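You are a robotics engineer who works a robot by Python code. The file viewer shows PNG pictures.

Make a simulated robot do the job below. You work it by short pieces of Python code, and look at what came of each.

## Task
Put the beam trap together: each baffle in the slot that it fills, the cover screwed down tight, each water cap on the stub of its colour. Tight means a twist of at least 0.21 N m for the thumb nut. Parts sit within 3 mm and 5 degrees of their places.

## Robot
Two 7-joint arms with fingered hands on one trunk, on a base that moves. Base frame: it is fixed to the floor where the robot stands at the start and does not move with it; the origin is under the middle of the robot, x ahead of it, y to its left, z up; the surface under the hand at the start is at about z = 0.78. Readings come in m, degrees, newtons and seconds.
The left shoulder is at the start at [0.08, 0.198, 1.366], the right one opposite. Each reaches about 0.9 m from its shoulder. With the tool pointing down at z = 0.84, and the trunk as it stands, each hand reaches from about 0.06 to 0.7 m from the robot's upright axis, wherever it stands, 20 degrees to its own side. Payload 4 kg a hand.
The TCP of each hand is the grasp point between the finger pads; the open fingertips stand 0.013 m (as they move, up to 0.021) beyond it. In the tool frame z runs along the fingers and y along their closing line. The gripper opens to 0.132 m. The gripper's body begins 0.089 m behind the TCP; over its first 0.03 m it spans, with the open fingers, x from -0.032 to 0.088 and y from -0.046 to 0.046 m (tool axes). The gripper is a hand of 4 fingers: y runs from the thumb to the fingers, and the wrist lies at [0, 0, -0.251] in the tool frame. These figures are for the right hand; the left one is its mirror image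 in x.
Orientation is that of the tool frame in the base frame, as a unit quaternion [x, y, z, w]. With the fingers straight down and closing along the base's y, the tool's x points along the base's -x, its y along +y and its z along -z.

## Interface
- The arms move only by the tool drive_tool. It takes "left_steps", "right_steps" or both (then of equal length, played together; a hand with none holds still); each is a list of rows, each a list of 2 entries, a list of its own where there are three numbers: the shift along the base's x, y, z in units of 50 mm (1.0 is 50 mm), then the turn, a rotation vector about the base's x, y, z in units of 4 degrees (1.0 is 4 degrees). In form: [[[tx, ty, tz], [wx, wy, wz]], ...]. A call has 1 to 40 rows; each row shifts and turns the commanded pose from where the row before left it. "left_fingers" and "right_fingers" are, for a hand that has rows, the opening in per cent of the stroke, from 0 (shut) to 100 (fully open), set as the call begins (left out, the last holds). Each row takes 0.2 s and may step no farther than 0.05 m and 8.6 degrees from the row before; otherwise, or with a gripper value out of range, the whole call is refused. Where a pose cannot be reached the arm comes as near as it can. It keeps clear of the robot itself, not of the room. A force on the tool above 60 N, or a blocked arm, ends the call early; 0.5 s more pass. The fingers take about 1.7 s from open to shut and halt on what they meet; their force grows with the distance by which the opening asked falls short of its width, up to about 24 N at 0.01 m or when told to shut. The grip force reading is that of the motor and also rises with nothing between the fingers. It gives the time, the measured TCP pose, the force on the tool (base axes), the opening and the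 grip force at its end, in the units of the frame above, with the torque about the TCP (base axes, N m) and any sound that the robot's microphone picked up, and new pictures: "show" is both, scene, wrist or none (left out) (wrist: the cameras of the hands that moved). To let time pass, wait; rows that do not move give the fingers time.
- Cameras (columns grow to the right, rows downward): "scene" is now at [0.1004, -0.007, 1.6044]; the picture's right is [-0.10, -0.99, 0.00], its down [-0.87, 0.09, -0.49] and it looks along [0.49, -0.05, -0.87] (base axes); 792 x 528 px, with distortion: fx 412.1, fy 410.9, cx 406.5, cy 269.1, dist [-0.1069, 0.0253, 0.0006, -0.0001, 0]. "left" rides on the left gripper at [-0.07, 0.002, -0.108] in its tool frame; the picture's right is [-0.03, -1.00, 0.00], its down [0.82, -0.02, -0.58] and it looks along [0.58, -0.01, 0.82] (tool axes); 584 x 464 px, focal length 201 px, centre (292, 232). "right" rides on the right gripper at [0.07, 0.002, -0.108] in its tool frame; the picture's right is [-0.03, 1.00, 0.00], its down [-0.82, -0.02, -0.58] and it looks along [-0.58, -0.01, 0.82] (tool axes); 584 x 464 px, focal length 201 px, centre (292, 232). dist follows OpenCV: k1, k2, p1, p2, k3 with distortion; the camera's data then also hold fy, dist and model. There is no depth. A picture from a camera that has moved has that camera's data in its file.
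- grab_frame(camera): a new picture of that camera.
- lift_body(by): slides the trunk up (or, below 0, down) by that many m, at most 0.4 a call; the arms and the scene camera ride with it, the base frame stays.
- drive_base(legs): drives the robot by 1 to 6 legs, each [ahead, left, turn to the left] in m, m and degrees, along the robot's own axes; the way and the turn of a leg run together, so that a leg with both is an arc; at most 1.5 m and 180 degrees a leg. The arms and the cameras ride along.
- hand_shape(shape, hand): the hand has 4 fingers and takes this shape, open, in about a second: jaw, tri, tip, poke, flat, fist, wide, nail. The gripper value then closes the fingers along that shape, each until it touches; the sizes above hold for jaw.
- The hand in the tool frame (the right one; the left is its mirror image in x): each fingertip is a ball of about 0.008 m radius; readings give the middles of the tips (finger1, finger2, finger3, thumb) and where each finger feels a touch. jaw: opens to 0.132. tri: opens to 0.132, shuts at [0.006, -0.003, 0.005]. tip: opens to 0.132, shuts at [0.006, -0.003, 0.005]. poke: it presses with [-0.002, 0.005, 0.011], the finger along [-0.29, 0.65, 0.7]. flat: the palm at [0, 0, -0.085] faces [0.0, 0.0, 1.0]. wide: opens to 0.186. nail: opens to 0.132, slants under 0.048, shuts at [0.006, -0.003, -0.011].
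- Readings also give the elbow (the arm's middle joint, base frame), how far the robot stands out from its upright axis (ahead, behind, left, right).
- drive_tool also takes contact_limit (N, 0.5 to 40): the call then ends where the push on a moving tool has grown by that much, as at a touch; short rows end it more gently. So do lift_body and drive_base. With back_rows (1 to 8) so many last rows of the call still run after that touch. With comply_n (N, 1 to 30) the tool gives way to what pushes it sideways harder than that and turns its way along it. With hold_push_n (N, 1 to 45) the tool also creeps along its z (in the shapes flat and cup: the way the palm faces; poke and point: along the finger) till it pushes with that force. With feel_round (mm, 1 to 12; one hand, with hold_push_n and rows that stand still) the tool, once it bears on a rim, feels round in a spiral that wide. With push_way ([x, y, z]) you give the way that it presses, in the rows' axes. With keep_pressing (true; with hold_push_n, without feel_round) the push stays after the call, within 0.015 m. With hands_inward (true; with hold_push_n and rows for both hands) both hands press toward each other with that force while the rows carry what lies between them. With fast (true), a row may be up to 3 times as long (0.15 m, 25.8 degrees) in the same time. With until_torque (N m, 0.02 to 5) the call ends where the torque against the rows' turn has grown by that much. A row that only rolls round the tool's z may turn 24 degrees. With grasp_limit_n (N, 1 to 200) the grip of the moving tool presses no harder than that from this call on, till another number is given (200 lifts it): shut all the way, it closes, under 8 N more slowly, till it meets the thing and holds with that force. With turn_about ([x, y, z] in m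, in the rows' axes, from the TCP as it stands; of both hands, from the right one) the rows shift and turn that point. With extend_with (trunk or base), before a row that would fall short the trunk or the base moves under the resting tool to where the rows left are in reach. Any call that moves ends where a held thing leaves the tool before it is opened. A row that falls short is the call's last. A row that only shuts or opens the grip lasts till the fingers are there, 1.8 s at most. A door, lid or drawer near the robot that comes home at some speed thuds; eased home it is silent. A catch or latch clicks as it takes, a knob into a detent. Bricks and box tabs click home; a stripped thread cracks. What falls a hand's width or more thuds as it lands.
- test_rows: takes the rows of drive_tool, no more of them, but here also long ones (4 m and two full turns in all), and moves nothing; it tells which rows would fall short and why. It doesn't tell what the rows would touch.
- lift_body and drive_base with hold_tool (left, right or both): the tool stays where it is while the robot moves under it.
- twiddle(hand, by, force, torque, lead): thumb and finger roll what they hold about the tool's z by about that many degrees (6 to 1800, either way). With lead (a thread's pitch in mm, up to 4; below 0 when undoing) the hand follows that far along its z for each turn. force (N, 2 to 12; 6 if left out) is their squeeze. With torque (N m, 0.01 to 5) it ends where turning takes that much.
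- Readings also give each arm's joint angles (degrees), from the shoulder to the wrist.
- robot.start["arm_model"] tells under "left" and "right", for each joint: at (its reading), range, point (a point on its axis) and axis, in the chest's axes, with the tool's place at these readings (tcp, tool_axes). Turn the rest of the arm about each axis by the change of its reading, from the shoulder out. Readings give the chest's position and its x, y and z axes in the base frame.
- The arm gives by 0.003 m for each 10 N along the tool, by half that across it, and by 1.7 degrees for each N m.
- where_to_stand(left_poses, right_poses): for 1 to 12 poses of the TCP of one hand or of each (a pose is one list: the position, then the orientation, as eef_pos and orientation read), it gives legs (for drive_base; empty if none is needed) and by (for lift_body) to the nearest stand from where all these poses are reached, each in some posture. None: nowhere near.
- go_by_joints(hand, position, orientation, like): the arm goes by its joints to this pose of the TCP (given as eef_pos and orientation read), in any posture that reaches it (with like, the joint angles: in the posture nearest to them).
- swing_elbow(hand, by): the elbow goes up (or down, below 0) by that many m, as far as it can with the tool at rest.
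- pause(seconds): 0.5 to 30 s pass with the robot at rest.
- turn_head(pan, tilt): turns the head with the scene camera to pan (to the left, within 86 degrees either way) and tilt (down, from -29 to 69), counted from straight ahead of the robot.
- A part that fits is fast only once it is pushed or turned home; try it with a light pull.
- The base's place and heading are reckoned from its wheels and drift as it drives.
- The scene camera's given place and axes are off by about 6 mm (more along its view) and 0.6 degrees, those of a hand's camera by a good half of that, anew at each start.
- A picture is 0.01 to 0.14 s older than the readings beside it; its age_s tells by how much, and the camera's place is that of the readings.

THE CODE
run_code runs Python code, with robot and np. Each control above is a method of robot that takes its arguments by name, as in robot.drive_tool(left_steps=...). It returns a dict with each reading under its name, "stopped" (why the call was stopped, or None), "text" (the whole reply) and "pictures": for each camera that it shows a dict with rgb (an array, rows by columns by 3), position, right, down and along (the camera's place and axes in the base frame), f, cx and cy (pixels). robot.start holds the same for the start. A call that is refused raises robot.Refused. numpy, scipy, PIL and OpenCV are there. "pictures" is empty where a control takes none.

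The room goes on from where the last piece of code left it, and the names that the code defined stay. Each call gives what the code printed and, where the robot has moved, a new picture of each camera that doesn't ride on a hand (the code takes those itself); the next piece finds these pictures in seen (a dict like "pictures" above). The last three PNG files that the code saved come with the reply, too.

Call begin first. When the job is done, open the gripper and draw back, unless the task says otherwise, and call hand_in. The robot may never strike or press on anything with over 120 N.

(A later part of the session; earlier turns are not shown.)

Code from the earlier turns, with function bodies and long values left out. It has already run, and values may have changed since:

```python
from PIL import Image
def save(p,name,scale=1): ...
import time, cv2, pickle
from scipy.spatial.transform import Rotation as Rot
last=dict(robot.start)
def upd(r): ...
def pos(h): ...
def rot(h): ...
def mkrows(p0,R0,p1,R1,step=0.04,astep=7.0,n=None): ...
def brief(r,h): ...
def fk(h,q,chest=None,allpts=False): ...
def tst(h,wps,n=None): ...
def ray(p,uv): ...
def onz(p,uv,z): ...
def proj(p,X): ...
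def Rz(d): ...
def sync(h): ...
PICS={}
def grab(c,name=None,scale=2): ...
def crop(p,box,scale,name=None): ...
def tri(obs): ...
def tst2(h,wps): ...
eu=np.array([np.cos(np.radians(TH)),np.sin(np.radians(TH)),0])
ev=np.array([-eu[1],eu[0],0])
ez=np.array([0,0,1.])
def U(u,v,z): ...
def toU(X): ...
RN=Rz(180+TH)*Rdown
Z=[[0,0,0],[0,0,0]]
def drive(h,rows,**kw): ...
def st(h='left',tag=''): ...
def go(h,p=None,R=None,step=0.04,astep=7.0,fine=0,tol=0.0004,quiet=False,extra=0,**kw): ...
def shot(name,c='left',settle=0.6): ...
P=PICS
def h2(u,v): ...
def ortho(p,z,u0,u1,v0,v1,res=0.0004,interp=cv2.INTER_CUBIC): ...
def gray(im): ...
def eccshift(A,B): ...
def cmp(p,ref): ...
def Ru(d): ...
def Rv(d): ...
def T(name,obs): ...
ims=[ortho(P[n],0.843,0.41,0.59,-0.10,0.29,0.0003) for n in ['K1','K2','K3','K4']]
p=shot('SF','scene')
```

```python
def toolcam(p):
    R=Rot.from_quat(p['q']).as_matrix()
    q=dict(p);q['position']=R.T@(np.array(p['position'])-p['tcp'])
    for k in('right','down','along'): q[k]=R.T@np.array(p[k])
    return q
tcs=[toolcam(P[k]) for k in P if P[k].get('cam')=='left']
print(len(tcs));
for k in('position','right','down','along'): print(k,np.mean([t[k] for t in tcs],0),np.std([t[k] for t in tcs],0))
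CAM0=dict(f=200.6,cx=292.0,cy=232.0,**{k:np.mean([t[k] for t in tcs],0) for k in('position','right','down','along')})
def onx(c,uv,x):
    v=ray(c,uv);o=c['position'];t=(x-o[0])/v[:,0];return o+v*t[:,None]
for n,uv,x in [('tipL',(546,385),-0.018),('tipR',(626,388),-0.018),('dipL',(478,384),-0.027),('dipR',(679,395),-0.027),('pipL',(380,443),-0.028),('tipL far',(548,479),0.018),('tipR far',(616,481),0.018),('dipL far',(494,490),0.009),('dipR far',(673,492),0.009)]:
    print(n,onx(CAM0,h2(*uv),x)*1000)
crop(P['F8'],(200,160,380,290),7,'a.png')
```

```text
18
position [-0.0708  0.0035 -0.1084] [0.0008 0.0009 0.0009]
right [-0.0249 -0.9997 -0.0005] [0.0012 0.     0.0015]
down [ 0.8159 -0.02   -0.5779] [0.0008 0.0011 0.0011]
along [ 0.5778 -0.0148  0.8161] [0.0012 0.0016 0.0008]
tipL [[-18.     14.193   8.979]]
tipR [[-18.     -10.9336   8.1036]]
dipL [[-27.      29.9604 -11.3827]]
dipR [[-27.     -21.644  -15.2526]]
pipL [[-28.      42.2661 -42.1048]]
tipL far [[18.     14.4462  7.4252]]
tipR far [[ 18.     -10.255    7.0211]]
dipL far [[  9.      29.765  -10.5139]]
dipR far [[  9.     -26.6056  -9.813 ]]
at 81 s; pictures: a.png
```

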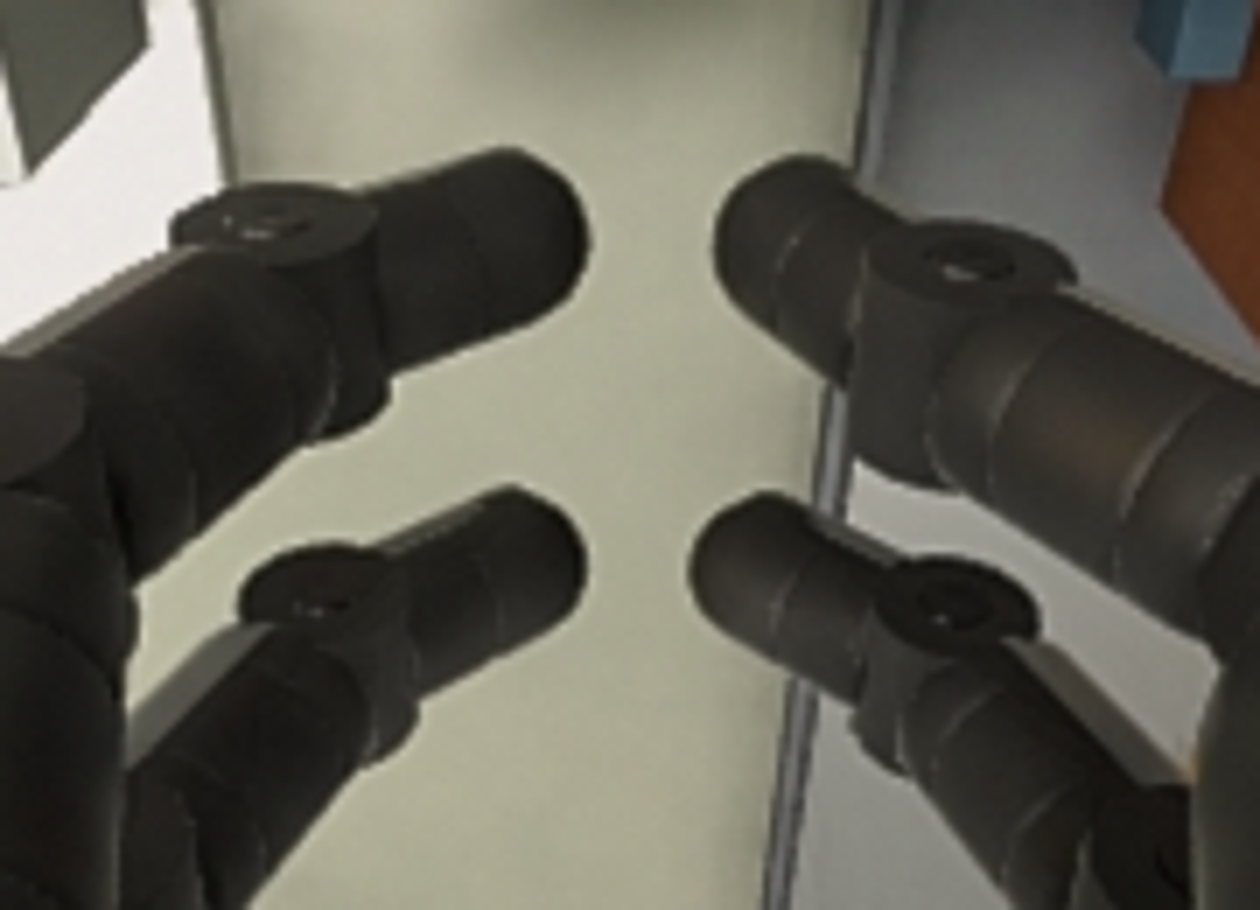

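```python
drive('left',[Z]*2,fingers=100)
views=[(U(0.50,-0.36,0.93),Rz(-50)*RN),(U(0.49,-0.36,0.93),Rz(-100)*RN),(U(0.46,-0.38,0.93),Rz(-135)*RN),(U(0.50,-0.42,0.93),Rz(-45)*Rv(-15)*RN),(U(0.52,-0.42,0.93),Ru(20)*RN),(U(0.52,-0.42,0.93),Ru(-20)*RN),(U(0.50,-0.42,0.93),Rz(50)*RN),(U(0.48,-0.42,0.93),Rz(100)*RN),(U(0.50,-0.42,0.92),Rz(20)*Rv(20)*RN),(U(0.48,-0.42,0.92),Rv(-10)*RN)]
print(tst2('left',views))
```

```text
23 every row is in reach
at 83 s; pictures: scene
```

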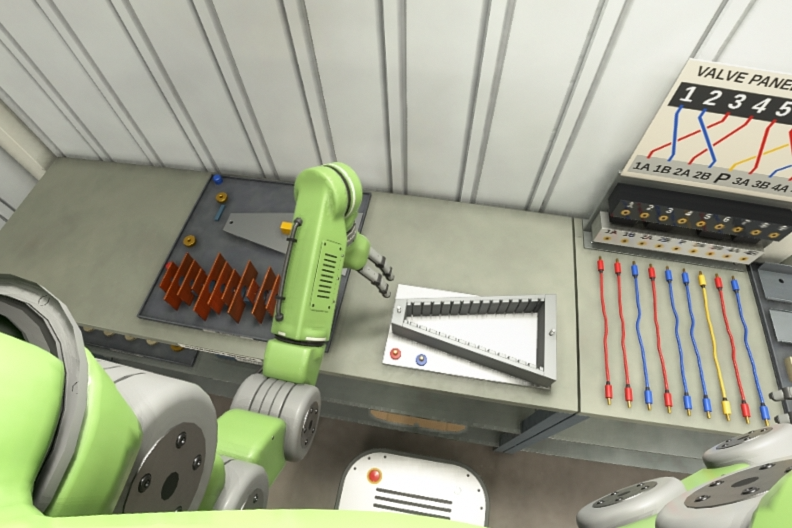

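```python
for i,(p_,R_) in enumerate(views):
    go('left',p_,R_,astep=8);shot('C%d'%i)
go('left',U(0.50,-0.40,0.93),RN)
ims=[cv2.resize(np.asarray(P['C%d'%i]['rgb']).astype(np.uint8),(438,348)) for i in range(9)]
Image.fromarray(np.vstack([np.hstack(ims[3*j:3*j+3]) for j in range(3)])).save('a.png')
pickle.dump(PICS,open('pics.pkl','wb'))
```

```text
left t 84.9 uvz [ 500.6 -359.6  928.9] rot [  0.14   0.22 -50.34] F [ 0.3 -0.2 -0.2] M [0.04 0.06 0.02] gap 0.1309 gf 0.1 stop None
 left t 87.2 uvz [ 489.  -358.   932.8] rot [ -0.52   0.05 -99.69] F [-0.   0.4  0.1] M [ 0.03 -0.01  0.01] gap 0.1309 gf 0.1 stop None
 left t 89.1 uvz [ 459.7 -377.7  929.8] rot [   0.03    0.29 -135.44] F [ 0.4 -0.3 -0.5] M [-0.04 -0.02  0.02] gap 0.1309 gf 0.1 stop None
 left t 92.7 uvz [ 500.2 -420.8  928.8] rot [ -5.42 -14.61 -44.71] F [0.2 0.5 0.5] M [0. 0. 0.] gap 0.1309 gf 0.0 stop None
 left t 95.2 uvz [ 521.  -420.   929.7] rot [20.05  0.13  0.21] F [ 0.   0.  -0.3] M [-0.03 -0.    0.  ] gap 0.1309 gf 0.0 stop None
 left t 97.5 uvz [ 520.  -422.8  929.1] rot [-20.13   0.11  -0.26] F [-1.  0.  0.] M [-0.01 -0.02 -0.01] gap 0.1309 gf 0.1 stop None
 left t 99.8 uvz [ 500.1 -419.2  931.4] rot [-0.05 -0.47 50.3 ] F [ 0.1 -0.1  0. ] M [0.   0.   0.04] gap 0.1309 gf 0.0 stop None
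 left t 102.2 uvz [ 480.5 -420.3  930.4] rot [-0.38  0.17 99.96] F [ 0.9  0.1 -1. ] M [ 0.06  0.02 -0.02] gap 0.1309 gf 0.0 stop None
 left t 105.4 uvz [ 498.5 -419.2  919.1] rot [-3.41 19.9  19.82] F [ 0.9 -0.1 -0.3] M [-0.01 -0.02  0.01] gap 0.1309 gf 0.2 stop None
 left t 107.3 uvz [ 477.7 -419.5  920.5] rot [  0.08 -10.39  -0.05] F [ 0.4 -0.3  0.1] M [ 0.01 -0.04  0.02] gap 0.1309 gf 0.1 stop None
 left t 108.9 uvz [ 499.  -400.9  930.2] rot [-0.44  0.16  0.26] F [-0.4  0.7 -0.3] M [ 0.01  0.03 -0.03] gap 0.1309 gf 0.1 stop None
at 109 s; pictures: scene, a.png
```

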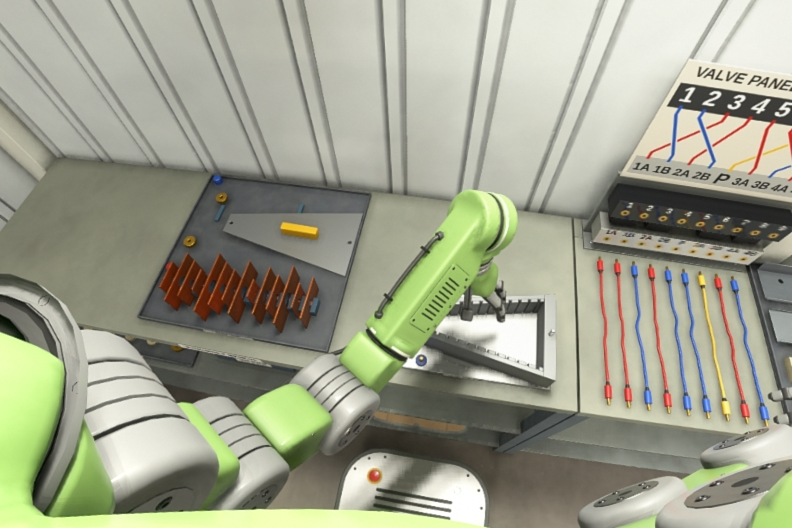

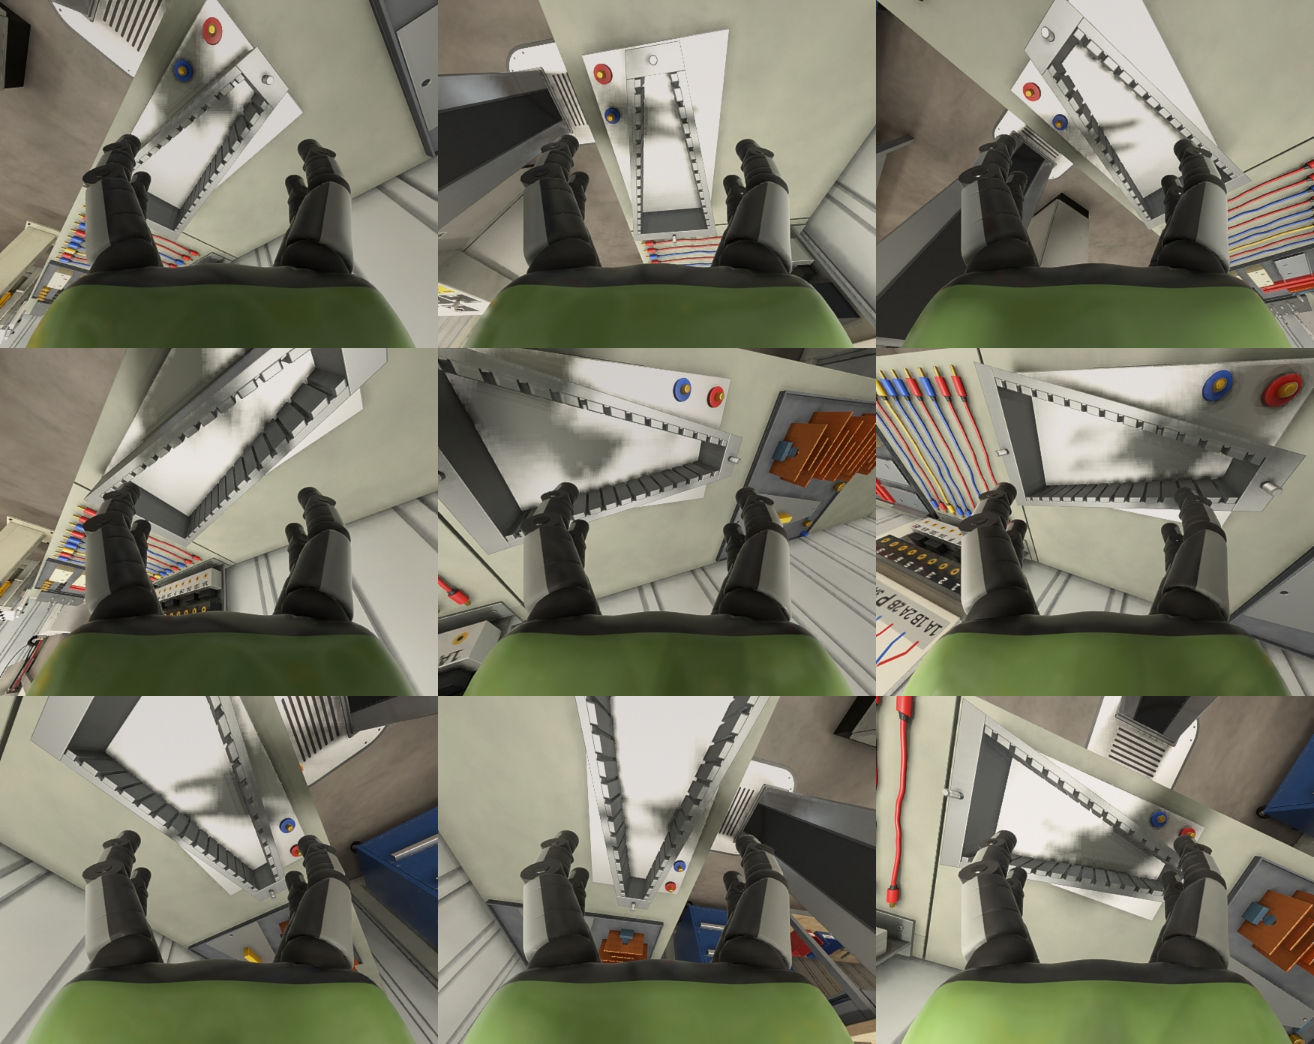

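```python
from scipy.optimize import least_squares
from scipy.ndimage import map_coordinates
BU=np.stack([eu,ev,ez])  # base -> U
FO=200.6;CX=292.0;CY=232.0
def camU(p):
    R=BU@np.stack([p['right'],p['down'],p['along']],1)
    u,s,vt=np.linalg.svd(R);return BU@np.array(p['position'])*1000,u@vt
M0=np.stack([CAM0[k] for k in('right','down','along')],1);u_,s_,vt_=np.linalg.svd(M0);M0=u_@vt_;c0=CAM0['position']*1000
def toolU(p):
    # tool pose in U frame (mm) from readings: mean of camera and tcp readings
    C,Rc=camU(p);Rt1=Rc@M0.T;Rt2=BU@Rot.from_quat(p['q']).as_matrix()
    Rt=Rot.from_matrix([Rt1,Rt2]).mean([0.6,0.4]).as_matrix()
    t=0.4*(C-Rt@c0)+0.6*(BU@p['tcp']*1000)
    return t,Rt
def pj(C,R,X,K=None):
    f,cx,cy=KK if K is None else K
    c=(X-C)@R;return np.stack([f*c[:,0]/c[:,2]+cx,f*c[:,1]/c[:,2]+cy],1),c[:,2]
KK=(FO,CX-0.5,CY-0.5)
def polymask(polys):
    m=np.zeros((464,584),np.uint8)
    for q in polys: cv2.fillPoly(m,[(np.array(q)/2).astype(np.int32)],1)
    return m
MOPEN=polymask([[(222,720),(215,465),(268,388),(320,348),(384,355),(384,450),(412,462),(402,580),(442,700)],[(728,700),(760,570),(753,468),(798,455),(785,385),(808,360),(852,363),(902,402),(938,488),(948,720)],[(0,928),(160,770),(225,692),(950,692),(1168,928)]])
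def darkmask(p,thr=85):
    im=np.asarray(p['rgb']).astype(np.float32);m=(im.max(2)<thr).astype(np.uint8)
    m&=polymask([[(225,720),(255,650),(325,435),(440,365),(545,350),(630,350),(715,380),(845,445),(930,690),(930,720)]])
    m|=polymask([[(0,928),(160,770),(225,692),(950,692),(1168,928)],[(255,720),(255,650),(340,455),(440,455),(440,720)],[(750,720),(750,460),(835,460),(930,720)]])
    return cv2.dilate(m,np.ones((5,5),np.uint8))
MSHUT=darkmask(P['F0'])|darkmask(P['F8'])
TP=dict(u=497.,v=-436.5,z=850.5,yaw=-0.4,Lo=166.,Li=142.,w0=60.2,s=0.2,wi=44.5,hm=3.2,H=61.,Lp=173.,ap=93.,pitch=20.,b0=0.)
def T2U(X,tp):
    c,s=np.cos(np.radians(tp['yaw'])),np.sin(np.radians(tp['yaw']));X=np.asarray(X,float)
    return np.stack([tp['u']+c*X[...,0]-s*X[...,1],tp['v']+s*X[...,0]+c*X[...,1],tp['z']+X[...,2]],-1)
def trap_edges(tp):
    g=tp;E=[];wo=lambda b:g['w0']-g['s']*b;wi=lambda b:g['wi']-g['s']*b
    Lo,Li,H=g['Lo'],g['Li'],g['H']
    for sg in(1,-1):
        E.append(((sg*wo(Lo),Lo,0),(sg*wo(-Lo),-Lo,0),70,'o'))
        E.append(((wo(sg*Lo),sg*Lo,0),(-wo(sg*Lo),sg*Lo,0),16 if sg>0 else 40,'e'))
        E.append(((wi(sg*Li),sg*Li,0),(-wi(sg*Li),sg*Li,0),10 if sg>0 else 36,'i'))
        E.append(((wi(sg*Li),sg*Li,-H),(-wi(sg*Li),sg*Li,-H),8 if sg>0 else 30,'f'))
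        for k in range(14):
            b=g['b0']+(6.5-k)*g['pitch']
            for s2 in(1,-1):
                bb=b+s2*g['hm'];E.append(((sg*(wi(bb)+1),bb,0),(sg*(wi(bb)+5),bb,0),1,'s'))
            if k<13:
                b1,b2=b-5,b-15;E.append(((sg*wi(b1),b1,0),(sg*wi(b2),b2,0),3,'t'))
        E.append(((sg*g['ap'],g['Lp'],-H),(sg*g['ap'],-20,-H),30,'p'))
    E.append(((g['ap'],g['Lp'],-H),(-g['ap'],g['Lp'],-H),30,'p'))
    X=[];D=[];K=[]
    for a,b,n,k in E:
        a=np.array(a,float);b=np.array(b,float);t=(np.arange(n)+.5)/n
        X.append(a+t[:,None]*(b-a));D.append(np.tile((b-a)/np.linalg.norm(b-a),(n,1)));K+=[k]*n
    X=np.vstack(X);D=np.vstack(D)
    return T2U(X,tp),T2U(X+D,tp)-T2U(X,tp),np.array(K),X
def U2T(X,tp):
    c,s=np.cos(np.radians(tp['yaw'])),np.sin(np.radians(tp['yaw']));d=np.asarray(X,float)-[tp['u'],tp['v'],tp['z']]
    return np.stack([c*d[...,0]+s*d[...,1],-s*d[...,0]+c*d[...,1],d[...,2]],-1)
def visible(Xt,K,C,tp):
    Ct=U2T(C,tp);vis=np.ones(len(Xt),bool)
    low=Xt[:,2]<-1
    for fr in np.linspace(0.03,1,25):
        t=(fr*tp['H'])/(Ct[2]+tp['H']);Q=Xt+t*(Ct-Xt)
        inout=(abs(Q[:,1])<tp['Lo']+2)&(abs(Q[:,0])<tp['w0']-tp['s']*Q[:,1]+2)
        inin=(abs(Q[:,1])<tp['Li']+0.01)&(abs(Q[:,0])<tp['wi']-tp['s']*Q[:,1]-2)
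        vis&=~(low&inout&~inin)
    return vis
def find_edges(img,C,R,X,D,mask,rng=3.0,thr=4.0,pol=None,tang=(-1,0,1),dist_pen=0.08):
    px,dep=pj(C,R,X);px2,_=pj(C,R,X+D*0.5);t=px2-px;t/=np.linalg.norm(t,axis=1)[:,None]+1e-12
    n=np.stack([-t[:,1],t[:,0]],1)
    ok=(dep>10)&(px[:,0]>4)&(px[:,0]<579)&(px[:,1]>4)&(px[:,1]<459)
    ii=np.clip(np.round(px).astype(int),0,[583,463]);ok&=mask[ii[:,1],ii[:,0]]==0
    s=np.arange(-rng-1,rng+1.01,0.25)
    prof=0
    for a in tang:
        Q=px[:,None]+s[None,:,None]*n[:,None]+a*t[:,None]
        prof=prof+map_coordinates(img,[Q[...,1],Q[...,0]],order=1,mode='nearest')/len(tang)
    g=(prof[:,6:]-prof[:,:-6])/1.5;ss=s[3:-3]
    ga=abs(g) if pol is None else g*pol[:,None]
    j=np.argmax(ga*np.exp(-dist_pen*ss**2*(3/rng)**2),1);ar=np.arange(len(j))
    for it in range(3):
        jl=np.clip(j-1,0,len(ss)-1);jr=np.clip(j+1,0,len(ss)-1)
        j=np.where(ga[ar,jl]>ga[ar,j],jl,np.where(ga[ar,jr]>ga[ar,j],jr,j))
    ok&=(j>0)&(j<len(ss)-1)&(ga[ar,j]>thr)
    w=np.clip(ga-0.6*ga[ar,j][:,None],0,None)*(abs(ss[None]-ss[j][:,None])<1.1)
    off=(w*ss).sum(1)/(w.sum(1)+1e-9)
    return px+off[:,None]*n,n,ok,ga[ar,j]
def apply(C,R,x): return C+x[:3],Rot.from_rotvec(x[3:6],degrees=True).as_matrix()@R
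MOUNT=[c0.copy(),M0.copy()]
def campred(p):
    t,Rt=toolU(p);return t+Rt@MOUNT[0],Rt@MOUNT[1]
def track(p,tp,mask,init=None,rngs=(6,4,2.5,2),sp=3.0,sr=0.3,kinds='oeifstp'):
    img=gray(p['rgb']);C0,R0=campred(p)
    X,D,K,Xt=trap_edges(tp);x=np.zeros(6) if init is None else init.copy()
    for rng in rngs:
        C,R=apply(C0,R0,x);m,n,ok,g=find_edges(img,C,R,X,D,mask,rng);ok&=visible(Xt,K,C,tp)&np.isin(K,list(kinds))
        if rng>3: ok&=K!='s'
        def f(x):
            C,R=apply(C0,R0,x);r=((pj(C,R,X[ok])[0]-m[ok])*n[ok]).sum(1)
            sc=rng/8;r=np.sign(r)*sc*np.sqrt(np.log1p((r/sc)**2))
            return np.r_[r/0.5,x[:3]/sp,x[3:]/sr]
        x=least_squares(f,x).x
    C,R=apply(C0,R0,x);r=((pj(C,R,X[ok])[0]-m[ok])*n[ok]).sum(1)
    return dict(x=x,C=C,R=R,m=m,n=n,ok=ok,res=np.median(abs(r)),N=ok.sum())
names=['T0','T1','T2','T3','T4','T5','T6','T7','T8']+['C%d'%i for i in range(10)]
TR={}
for n_ in names:
    TR[n_]=track(P[n_],TP,MOPEN,rngs=(7,6,4,3,2.5));print(n_,np.round(TR[n_]['x'],2),round(TR[n_]['res'],2),TR[n_]['N'])
def overlay(p,C,R,X,name,sc=2,pts=None,box=None):
    im=cv2.resize(np.asarray(p['rgb']).astype(np.uint8),None,fx=sc,fy=sc,interpolation=cv2.INTER_CUBIC)
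    for q in pj(C,R,X)[0]:
        if abs(q).max()<2000: cv2.circle(im,tuple(np.round(((q+.5)*sc-.5)*16).astype(int)),16,(255,0,255),-1,cv2.LINE_AA,4)
    if pts is not None:
        for q in pts: cv2.circle(im,tuple(np.round(((q+.5)*sc-.5)*16).astype(int)),16,(0,255,0),-1,cv2.LINE_AA,4)
    if box: im=im[box[1]*sc:box[3]*sc,box[0]*sc:box[2]*sc]
    if name: Image.fromarray(im).save(name)
    return im
X,D,K,Xt=trap_edges(TP);t_=TR['T3'];overlay(P['T3'],t_['C'],t_['R'],X[t_['ok']],'a.png',3,t_['m'][t_['ok']],(0,0,500,260));
```

```text
T0 [-1.71  0.75  0.47 -0.07 -0.33  0.11] 0.37 417
T1 [-0.11 -0.27  0.94  0.02 -0.16  0.16] 0.26 351
T2 [-2.09  1.58  0.44 -0.34 -0.77  0.17] 0.3 422
T3 [-0.68  1.25  0.52 -0.22 -0.18  0.19] 0.29 385
T4 [-0.31  0.41 -0.74 -0.06 -0.09  0.09] 0.32 337
T5 [-1.42  0.6   0.81 -0.22 -0.51  0.12] 0.26 337
T6 [-0.8   0.97  0.19 -0.22 -0.43  0.05] 0.28 389
T7 [-0.03  1.34  0.54 -0.18 -0.4   0.13] 0.28 373
T8 [-2.44  0.81 -1.16 -0.09 -0.63  0.09] 0.43 344
C0 [-1.11  1.71 -0.82 -0.23 -0.66  0.08] 0.42 340
C1 [ 3.22  1.73 -0.91 -0.26  0.06  0.02] 0.35 476
C2 [ 4.28 -0.45  0.07 -0.14  0.26  0.02] 0.26 367
C3 [ 0.59  1.02  0.45 -0.07  0.09  0.2 ] 0.23 334
C4 [ 0.07 -0.29  0.43 -0.18 -0.08  0.02] 0.32 377
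C5 [-2.46  1.9  -0.7  -0.2  -0.61  0.23] 0.43 423
C6 [ 0.13 -0.81  0.32 -0.06  0.01  0.06] 0.29 344
C7 [ 1.57 -0.47  0.55 -0.38  0.1   0.05] 0.25 323
C8 [ 0.64  1.89 -1.29 -0.12  0.01  0.  ] 0.35 362
C9 [-2.93 -0.61 -0.54  0.11 -0.81  0.32] 0.24 345
at 109 s; pictures: a.png
```

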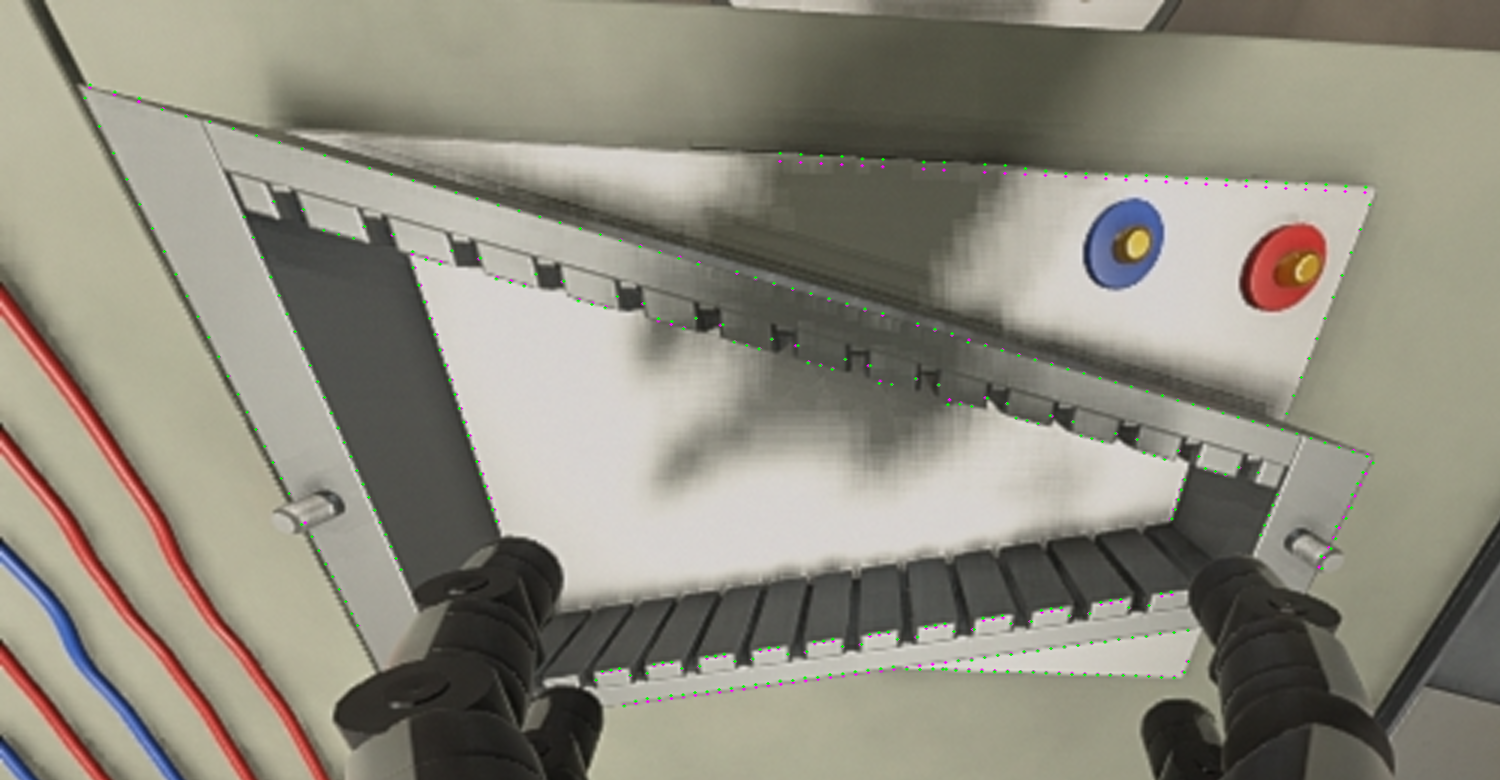

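```python
from scipy.sparse import lil_matrix
keys=['u','v','z','yaw','Lo','Li','w0','s','wi','hm','H','Lp','ap','b0','pitch']
tools={n:toolU(P[n]) for n in names}
def unpack(x):
    tp=dict(TP);tp.update({k:x[i] for i,k in enumerate(keys)});o=len(keys)
    mc=c0+x[o:o+3];mR=Rot.from_rotvec(x[o+3:o+6],degrees=True).as_matrix()@M0;Kk=(FO+x[o+6],CX-.5+x[o+7],CY-.5+x[o+8]);o+=9
    cams={}
    for i,n in enumerate(names):
        t,Rt=apply(*tools[n],x[o+6*i:o+6*i+6]);cams[n]=(t+Rt@mc,Rt@mR)
    return tp,mc,mR,Kk,cams
xg=np.r_[[TP[k] for k in keys],np.zeros(9+6*len(names))]
imgs={n:gray(P[n]['rgb']) for n in names}
cams={n:(TR[n]['C'],TR[n]['R']) for n in names};tp=dict(TP)
for it,rng in enumerate((3.5,2.5,2,2)):
    X,D,K,Xt=trap_edges(tp);obs={}
    for n in names:
        m,nn,ok,g=find_edges(imgs[n],*cams[n],X,D,MOPEN,rng);ok&=visible(Xt,K,cams[n][0],tp);obs[n]=(m,nn,ok)
    def f(x,raw=False):
        tp,mc,mR,Kk,cams=unpack(x);X=trap_edges(tp)[0];rs=[]
        for n in names:
            m,nn,ok=obs[n];rs.append(((pj(*cams[n],X[ok],Kk)[0]-m[ok])*nn[ok]).sum(1))
        if raw: return rs
        r=np.concatenate(rs);sc=0.3;r=np.sign(r)*sc*np.sqrt(np.log1p((r/sc)**2))
        o=len(keys);d=x[o+9:].reshape(-1,6)
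        return np.r_[r/0.6,(d[:,:3]/0.5).ravel(),(d[:,3:]/0.06).ravel(),x[o:o+3]/3,x[o+3:o+6]/0.4,x[o+6:o+9]/0.4]
    t0=time.time();xg=least_squares(f,xg,x_scale='jac',max_nfev=12).x
    tp,mc,mR,KK,cams=unpack(xg);rs=f(xg,True)
    print(it,round(time.time()-t0),np.median(abs(np.concatenate(rs))),{k:round(float(v),3) for k,v in tp.items()},xg[len(keys):len(keys)+9])
print(np.round(xg[len(keys)+9:].reshape(-1,6),2));print(mc)
```

```text
0 14 0.19266106391755072 {'u': 495.423, 'v': -435.711, 'z': 852.891, 'yaw': -0.503, 'Lo': 166.03, 'Li': 141.683, 'w0': 59.949, 's': 0.2, 'wi': 43.991, 'hm': 3.376, 'H': 60.459, 'Lp': 172.872, 'ap': 93.571, 'pitch': 19.94, 'b0': 0.013} [-2.0994 -1.1399 -2.7568 -0.0786  0.2162 -0.001   0.649  -0.179   0.1618]
1 13 0.19350261241803923 {'u': 495.423, 'v': -435.714, 'z': 852.912, 'yaw': -0.498, 'Lo': 166.027, 'Li': 141.67, 'w0': 59.954, 's': 0.2, 'wi': 43.983, 'hm': 3.368, 'H': 60.464, 'Lp': 172.847, 'ap': 93.573, 'pitch': 19.939, 'b0': 0.015} [-2.1323 -1.128  -2.8058 -0.0764  0.2161 -0.0068  0.7128 -0.168   0.1602]
2 13 0.19193973362358702 {'u': 495.417, 'v': -435.72, 'z': 852.919, 'yaw': -0.501, 'Lo': 166.015, 'Li': 141.667, 'w0': 59.959, 's': 0.2, 'wi': 43.985, 'hm': 3.368, 'H': 60.466, 'Lp': 172.852, 'ap': 93.574, 'pitch': 19.939, 'b0': 0.016} [-2.1463 -1.1266 -2.8165 -0.0753  0.2115 -0.004   0.7327 -0.1624  0.1389]
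3 10 0.19174703218158906 {'u': 495.416, 'v': -435.721, 'z': 852.921, 'yaw': -0.503, 'Lo': 166.014, 'Li': 141.667, 'w0': 59.959, 's': 0.2, 'wi': 43.986, 'hm': 3.368, 'H': 60.465, 'Lp': 172.853, 'ap': 93.573, 'pitch': 19.939, 'b0': 0.016} [-2.1476 -1.1304 -2.8208 -0.0755  0.2109 -0.002   0.736  -0.1613  0.1371]
[[-0.69  0.22  0.49 -0.   -0.05 -0.03]
 [ 0.63 -0.44  0.49 -0.03 -0.06 -0.01]
 [ 0.23  0.37  0.46 -0.06 -0.03  0.04]
 [-0.12  0.34  0.49 -0.04 -0.01  0.02]
 [ 0.02 -0.1  -0.78  0.03  0.   -0.  ]
 [-0.14 -0.28  0.45  0.    0.01  0.01]
 [-0.18 -0.09 -0.86  0.01  0.03 -0.02]
 [ 0.69  0.14  0.26 -0.02  0.06  0.07]
 [-0.42  0.   -0.2   0.04  0.   -0.01]
 [-0.36 -0.02  0.15 -0.01 -0.04  0.  ]
 [ 0.32  0.38 -0.22  0.04 -0.05 -0.05]
 [ 0.25 -0.55 -0.01 -0.01 -0.07 -0.06]
 [ 0.03 -0.56  0.12 -0.   -0.03 -0.  ]
 [ 0.08 -0.28 -0.07  0.   -0.    0.03]
 [-0.52  0.17  0.33 -0.03 -0.02  0.02]
 [ 0.35  0.01 -0.17 -0.04 -0.03 -0.02]
 [ 0.42  0.19 -0.72 -0.04 -0.04 -0.06]
 [-0.49  0.36 -0.67  0.02  0.    0.01]
 [-0.1   0.14  0.46  0.03 -0.02  0.09]]
[ -72.9392    2.3265 -111.2456]
at 109 s; pictures: none, as the robot has not moved
```

```python
TP=tp;MOUNT=[mc,mR]
print(np.array(KK))
def sphere_outline(c,r,C):
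    d=c-C;L=np.linalg.norm(d);d/=L;a=np.cross(d,[0,1,0.]);a/=np.linalg.norm(a);b=np.cross(d,a);th=np.linspace(0,2*np.pi,24,endpoint=False)
    return c-d*r*r/L+r*np.sqrt(1-r*r/L/L)*(np.cos(th)[:,None]*a+np.sin(th)[:,None]*b)
tips=np.array([[-18,13,5],[18,13,5],[18,-13,5],[-18,-13,5.]])
a=overlay(P['F8'],mc,mR,np.vstack([sphere_outline(t,8,mc) for t in tips]),None,8,box=(240,170,345,260))
tips=np.array([[-18,74,5],[18,74,5],[18,-74,5],[-18,-74,5.]])
b=overlay(P['K0'],mc,mR,np.vstack([sphere_outline(t,8,mc) for t in tips]),None,5,box=(140,165,450,270))
Image.fromarray(a).save('a.png');Image.fromarray(b).save('b.png')
KIDX=[7,2,12,5,9,0,11,4,8,13,1,6,10,3]
RP=dict(u=503.,v=-82.5,z=845.,yaw=-0.5,pitch=26.,w=44.,dw=8.,th=3.)
RDV=np.zeros(14);RDU=np.zeros(14)
def rack_edges(rp,present,dv=None,du=None):
    dv=RDV if dv is None else dv;du=RDU if du is None else du
    X=[];D=[];I=[];Kd=[]
    for i in present:
        hw=(rp['w']+rp['dw']*KIDX[i])/2;b=i*rp['pitch']+dv[i];a0=du[i]
        for a in np.linspace(-hw+3,hw-3,int(hw/2)):
            for s in(1,-1): X.append((a0+a,b+s*rp['th']/2,0));D.append((s,0,0));I.append(i);Kd.append('l')
        for s in(1,-1): X.append((a0+s*hw,b,0));D.append((0,-s,0));I.append(i);Kd.append('e')
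    X=np.array(X,float);D=np.array(D,float)
    return T2U(X,rp),T2U(X+D,rp)-T2U(X,rp),np.array(I),np.array(Kd)
X,D,I,Kd=rack_edges(RP,range(14))
overlay(P['K2'],*campred(P['K2']),X,'c.png',3,box=(40,20,540,250));
```

```text
[201.336  291.3387 231.6371]
at 109 s; pictures: a.png, b.png, c.png
```

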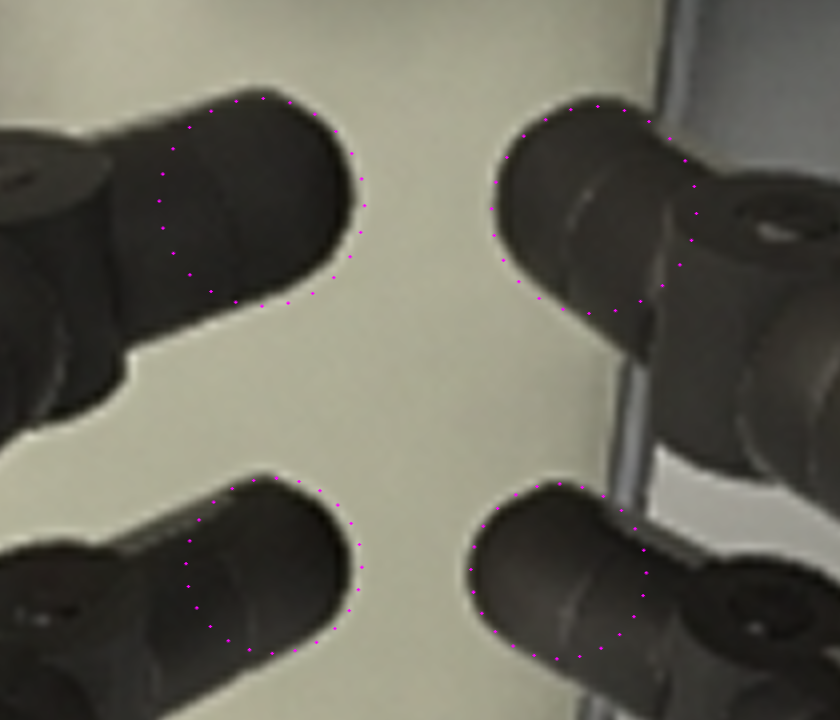

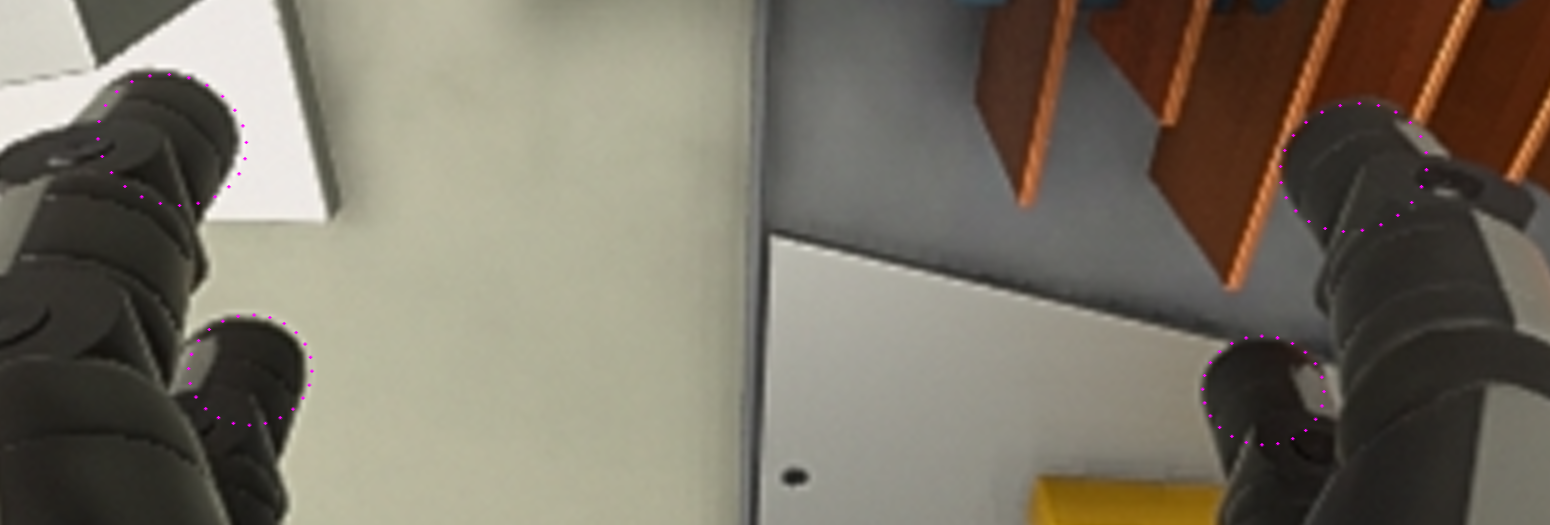

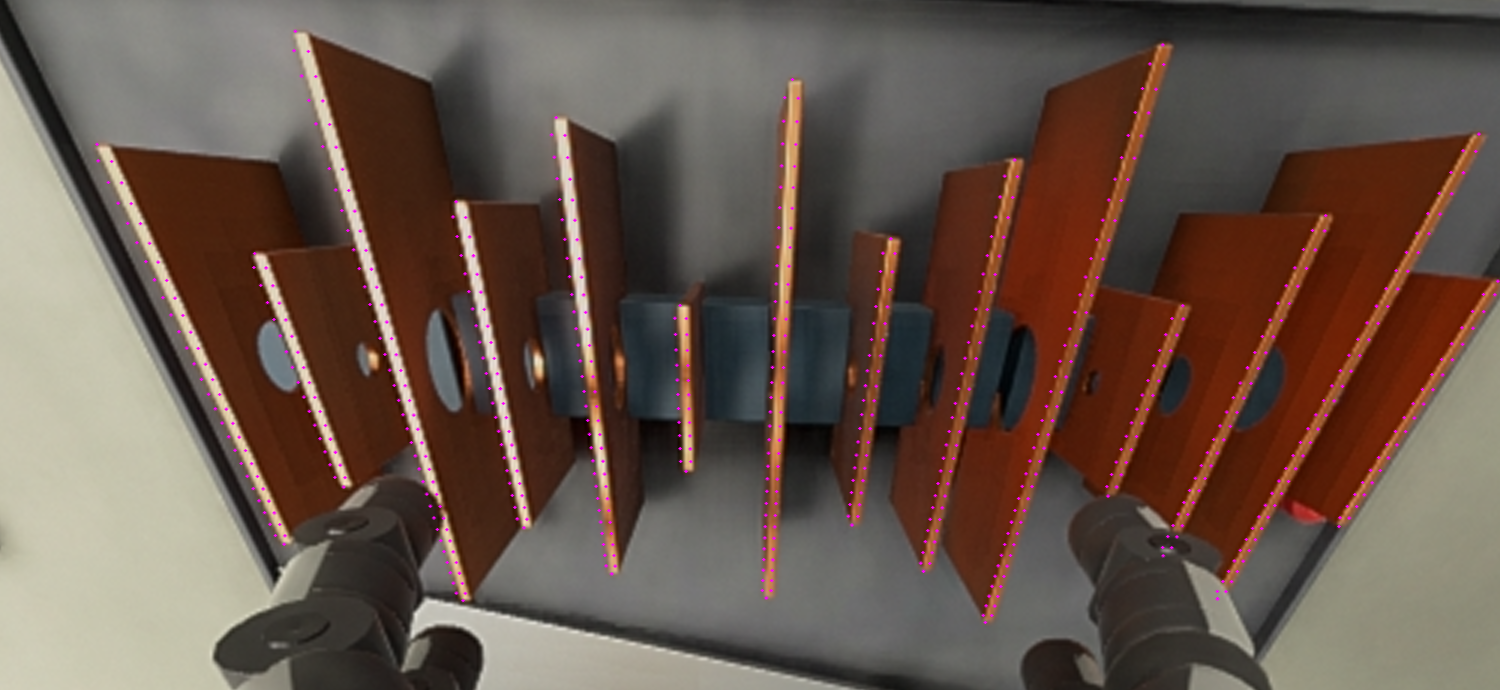

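```python
def red(p): return np.asarray(p['rgb']).astype(np.float32)[...,0]
def rack_obs(img,C,R,X,D,mask,rng):
    # polarity: bright inside
    m,n,ok,g=find_edges(img,C,R,X,D,mask,rng,thr=8,pol=np.full(len(X),PS),tang=(-.7,0,.7))
    return m,n,ok
rn=['K1','K2','K3','K4'];
X,D,I,Kd=rack_edges(RP,range(14));C,R=campred(P['K2'])
for PS in (1.,-1.):
    m,n,ok,g=find_edges(red(P['K2']),C,R,X,D,MOPEN,2,thr=8,pol=np.full(len(X),PS));print(PS,ok.sum(),np.median(g[Kd=='l']),np.median(g[Kd=='e']))
```

```text
1.0 652 51.6574821472168 39.23562431335449
-1.0 83 15.849874019622803 3.3075103759765625
at 109 s; pictures: none, as the robot has not moved
```

```python
PS=1.
rk=['u','v','z','yaw','pitch','w','dw','th']
rtools={n:toolU(P[n]) for n in rn}
def runpack(x):
    rp=dict(zip(rk,x[:8]));dv=x[8:22];du=x[22:36];cams={}
    for i,n in enumerate(rn):
        t,Rt=apply(*rtools[n],x[36+6*i:42+6*i]);cams[n]=(t+Rt@MOUNT[0],Rt@MOUNT[1])
    return rp,dv,du,cams
xr=np.r_[[RP[k] for k in rk],np.zeros(28+6*len(rn))]
def rack_edges(rp,present,dv=None,du=None):
    dv=RDV if dv is None else dv;du=RDU if du is None else du
    X=[];D=[];I=[];Kd=[]
    for i in present:
        hw=(rp['w']+rp['dw']*KIDX[i])/2;b=i*rp['pitch']+dv[i];a0=du[i]
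        for a in np.linspace(-hw+3,hw-3,11+2*KIDX[i]):
            for s in(1,-1): X.append((a0+a,b+s*rp['th']/2,0));D.append((s,0,0));I.append(i);Kd.append('l')
        for s in(1,-1):
            for rep in range(3): X.append((a0+s*hw,b,0));D.append((0,-s,0));I.append(i);Kd.append('e')
    X=np.array(X,float);D=np.array(D,float)
    return T2U(X,rp),T2U(X+D,rp)-T2U(X,rp),np.array(I),np.array(Kd)
for rng in(3,2,2):
    rp,dv,du,cams=runpack(xr);X,D,I,Kd=rack_edges(rp,range(14),dv,du);obs={n:rack_obs(red(P[n]),*cams[n],X,D,MOPEN,rng) for n in rn}
    def f(x,raw=False):
        rp,dv,du,cams=runpack(x);X=rack_edges(rp,range(14),dv,du)[0]
        r=np.concatenate([((pj(*cams[n],X[obs[n][2]])[0]-obs[n][0][obs[n][2]])*obs[n][1][obs[n][2]]).sum(1) for n in rn])
        if raw: return r
        sc=0.3;r=np.sign(r)*sc*np.sqrt(np.log1p((r/sc)**2));d=x[36:].reshape(-1,6)
        return np.r_[r/0.6,(d[:,:3]/0.5).ravel(),(d[:,3:]/0.06).ravel(),x[8:36]/0.5,(x[4]-26)/0.02]
    xr=least_squares(f,xr,x_scale='jac',max_nfev=15).x
    rp,dv,du,cams=runpack(xr);print(np.median(abs(f(xr,True))),{k:round(float(v),2) for k,v in rp.items()})
print(np.round(dv,2),np.round(du,2));print(np.round(xr[36:].reshape(-1,6),2))
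RP=rp;RDV=dv.copy();RDU=du.copy()
```

```text
0.11873010428615116 {'u': 502.83, 'v': -81.95, 'z': 844.59, 'yaw': -0.46, 'pitch': 26.0, 'w': 44.15, 'dw': 7.98, 'th': 3.15}
0.12150465009100136 {'u': 502.87, 'v': -81.95, 'z': 844.59, 'yaw': -0.45, 'pitch': 26.0, 'w': 44.17, 'dw': 7.99, 'th': 3.14}
0.12188561981354191 {'u': 502.86, 'v': -81.95, 'z': 844.59, 'yaw': -0.45, 'pitch': 26.0, 'w': 44.17, 'dw': 7.99, 'th': 3.14}
[-0.03 -0.1  -0.07 -0.01  0.01  0.05  0.03  0.07  0.06  0.04  0.04  0.02 -0.03 -0.09] [ 0.08 -0.05  0.04 -0.13 -0.04 -0.1   0.1  -0.07  0.02 -0.03  0.01 -0.    0.17 -0.01]
[[ 0.43  0.31  0.1   0.06 -0.01  0.03]
 [-0.26 -0.33  0.06  0.01  0.01 -0.02]
 [ 0.62 -0.13 -0.18 -0.01 -0.    0.  ]
 [-0.79  0.15  0.02 -0.    0.02 -0.04]]
at 109 s; pictures: none, as the robot has not moved
```

```python
def tool_from_cam(C,R):
    Rt=R@MOUNT[1].T;return C-Rt@MOUNT[0],Rt
present=list(range(14))
def track_rack(p,pres,mask,rngs=(3.5,2.5,2)):
    img=red(p);C0,R0=campred(p);X,D,I,Kd=rack_edges(RP,pres);x=np.zeros(6)
    for rng in rngs:
        m,n,ok=rack_obs(img,*apply(C0,R0,x),X,D,mask,rng)
        def f(x):
            r=((pj(*apply(C0,R0,x),X[ok])[0]-m[ok])*n[ok]).sum(1);sc=rng/7;r=np.sign(r)*sc*np.sqrt(np.log1p((r/sc)**2))
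            return np.r_[r/0.6,x[:3]/0.55,x[3:]/0.06]
        x=least_squares(f,x).x
    C,R=apply(C0,R0,x);r=((pj(C,R,X[ok])[0]-m[ok])*n[ok]).sum(1)
    return dict(x=x,C=C,R=R,m=m,n=n,ok=ok,res=np.median(abs(r)),N=ok.sum())
RNU=BU@RN.as_matrix()
def RU(yaw=0,ru=0,rv=0): return Rot.from_rotvec([ru,rv,yaw],degrees=True).as_matrix()@RNU
def angU(Rt): return Rot.from_matrix(Rt@RNU.T).as_rotvec(degrees=True)
def fromU(t,Rt=None):
    p=BU.T@np.array(t,float)/1000
    return p if Rt is None else (p,Rot.from_matrix(BU.T@Rt))
def row(d=(0,0,0),a=(0,0,0)): return [list(map(float,BU.T@np.array(d,float)/50)),list(map(float,BU.T@np.array(a,float)/4))]
def rel(d=(0,0,0),a=(0,0,0),n=1,extra=0,h='left',**kw):
    return drive(h,[row(np.array(d,float)/n,np.array(a,float)/n)]*n+[Z]*extra,**kw)
def loc_rack(name='cur',pres=None,mask=None):
    p=shot(name);t=track_rack(p,present if pres is None else pres,MSHUT if mask is None else mask);tt,Rt=tool_from_cam(t['C'],t['R']);p['trk']=t
    return tt,Rt,t
def servo(loc,tt0,Rt0,tol=(0.4,0.3,0.5),atol=0.25,it=6,gain=0.9,verbose=True):
    for i in range(it+1):
        tt,Rt,t=loc();e=tt0-tt;ea=Rot.from_matrix(Rt0@Rt.T).as_rotvec(degrees=True)
        if verbose: print('  servo',i,'e',np.round(e,2),'ea',np.round(ea,2),'x',np.round(t['x'][:3],1),'res',round(t['res'],2),t['N'])
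        if (np.all(abs(e)<tol) and np.all(abs(ea)<atol)) or i==it: break
        if np.all(abs(ea)<atol): ea=ea*0
        rel(e*gain,ea*gain,n=max(1,int(np.linalg.norm(e)/5)))
    return tt,Rt
def rack_pt(i): return T2U([RDU[i],i*RP['pitch']+RDV[i],0],RP)
drive('left',[Z],fingers=5.5)
go('left',*fromU(rack_pt(0)+[0,0,70],RU(RP['yaw'])))
go('left',*fromU(rack_pt(0)+[0,-1,20],RU(RP['yaw'])),step=0.02)
tt,Rt=servo(loc_rack,rack_pt(0)+[0,-1,17],RU(RP['yaw']))
print(last['left_finger_gap'],last['left_fingertips'])
t_=P['cur']['trk'];X=rack_edges(RP,present)[0];overlay(P['cur'],t_['C'],t_['R'],X[t_['ok']],'a.png',3,box=(150,20,584,330));
```

```text
left t 113.9 uvz [503.2 -76.9 914.8] rot [ 0.09 -0.24 -0.32] F [-0.4  0.1  0.1] M [0.05 0.03 0.01] gap 0.0079 gf 0.1 stop None
 left t 115.0 uvz [503.7 -84.6 864.5] rot [ 0.37  0.19 -1.02] F [-0.2  0.1  0.4] M [ 0.01 -0.01 -0.01] gap 0.0079 gf 0.1 stop None
  servo 0 e [-1.49  1.83 -3.18] ea [-0.38 -0.05  0.44] x [0.6 0.1 0.4] res 0.17 344
  servo 1 e [ 0.26  1.4  -0.37] ea [ 0.11 -0.02 -0.12] x [ 1.   0.3 -0.3] res 0.17 331
  servo 2 e [-0.24  0.26 -0.6 ] ea [ 0.09  0.02 -0.15] x [0.  0.6 0.3] res 0.16 333
  servo 3 e [ 0.24 -0.68 -0.31] ea [ 0.1  -0.08 -0.18] x [-0.3  0.4  0.3] res 0.17 334
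  servo 4 e [-0.42  0.14  0.42] ea [ 0.1   0.03 -0.11] x [ 0.3 -0.5  0.3] res 0.17 331
  servo 5 e [ 0.92  0.43 -0.29] ea [ 0.1  -0.04 -0.12] x [ 0.3 -0.5 -0.4] res 0.18 331
  servo 6 e [ 0.21  0.26 -0.07] ea [ 0.13 -0.05 -0.14] x [ 0.4 -0.9 -0.1] res 0.15 332
0.0079 [[-0.0182, 0.0114, 0.0054], [0.0176, 0.0123, 0.0044], [0.0176, -0.0119, 0.0053], [-0.0186, -0.0115, 0.0058]]
at 122 s; pictures: scene, a.png
```

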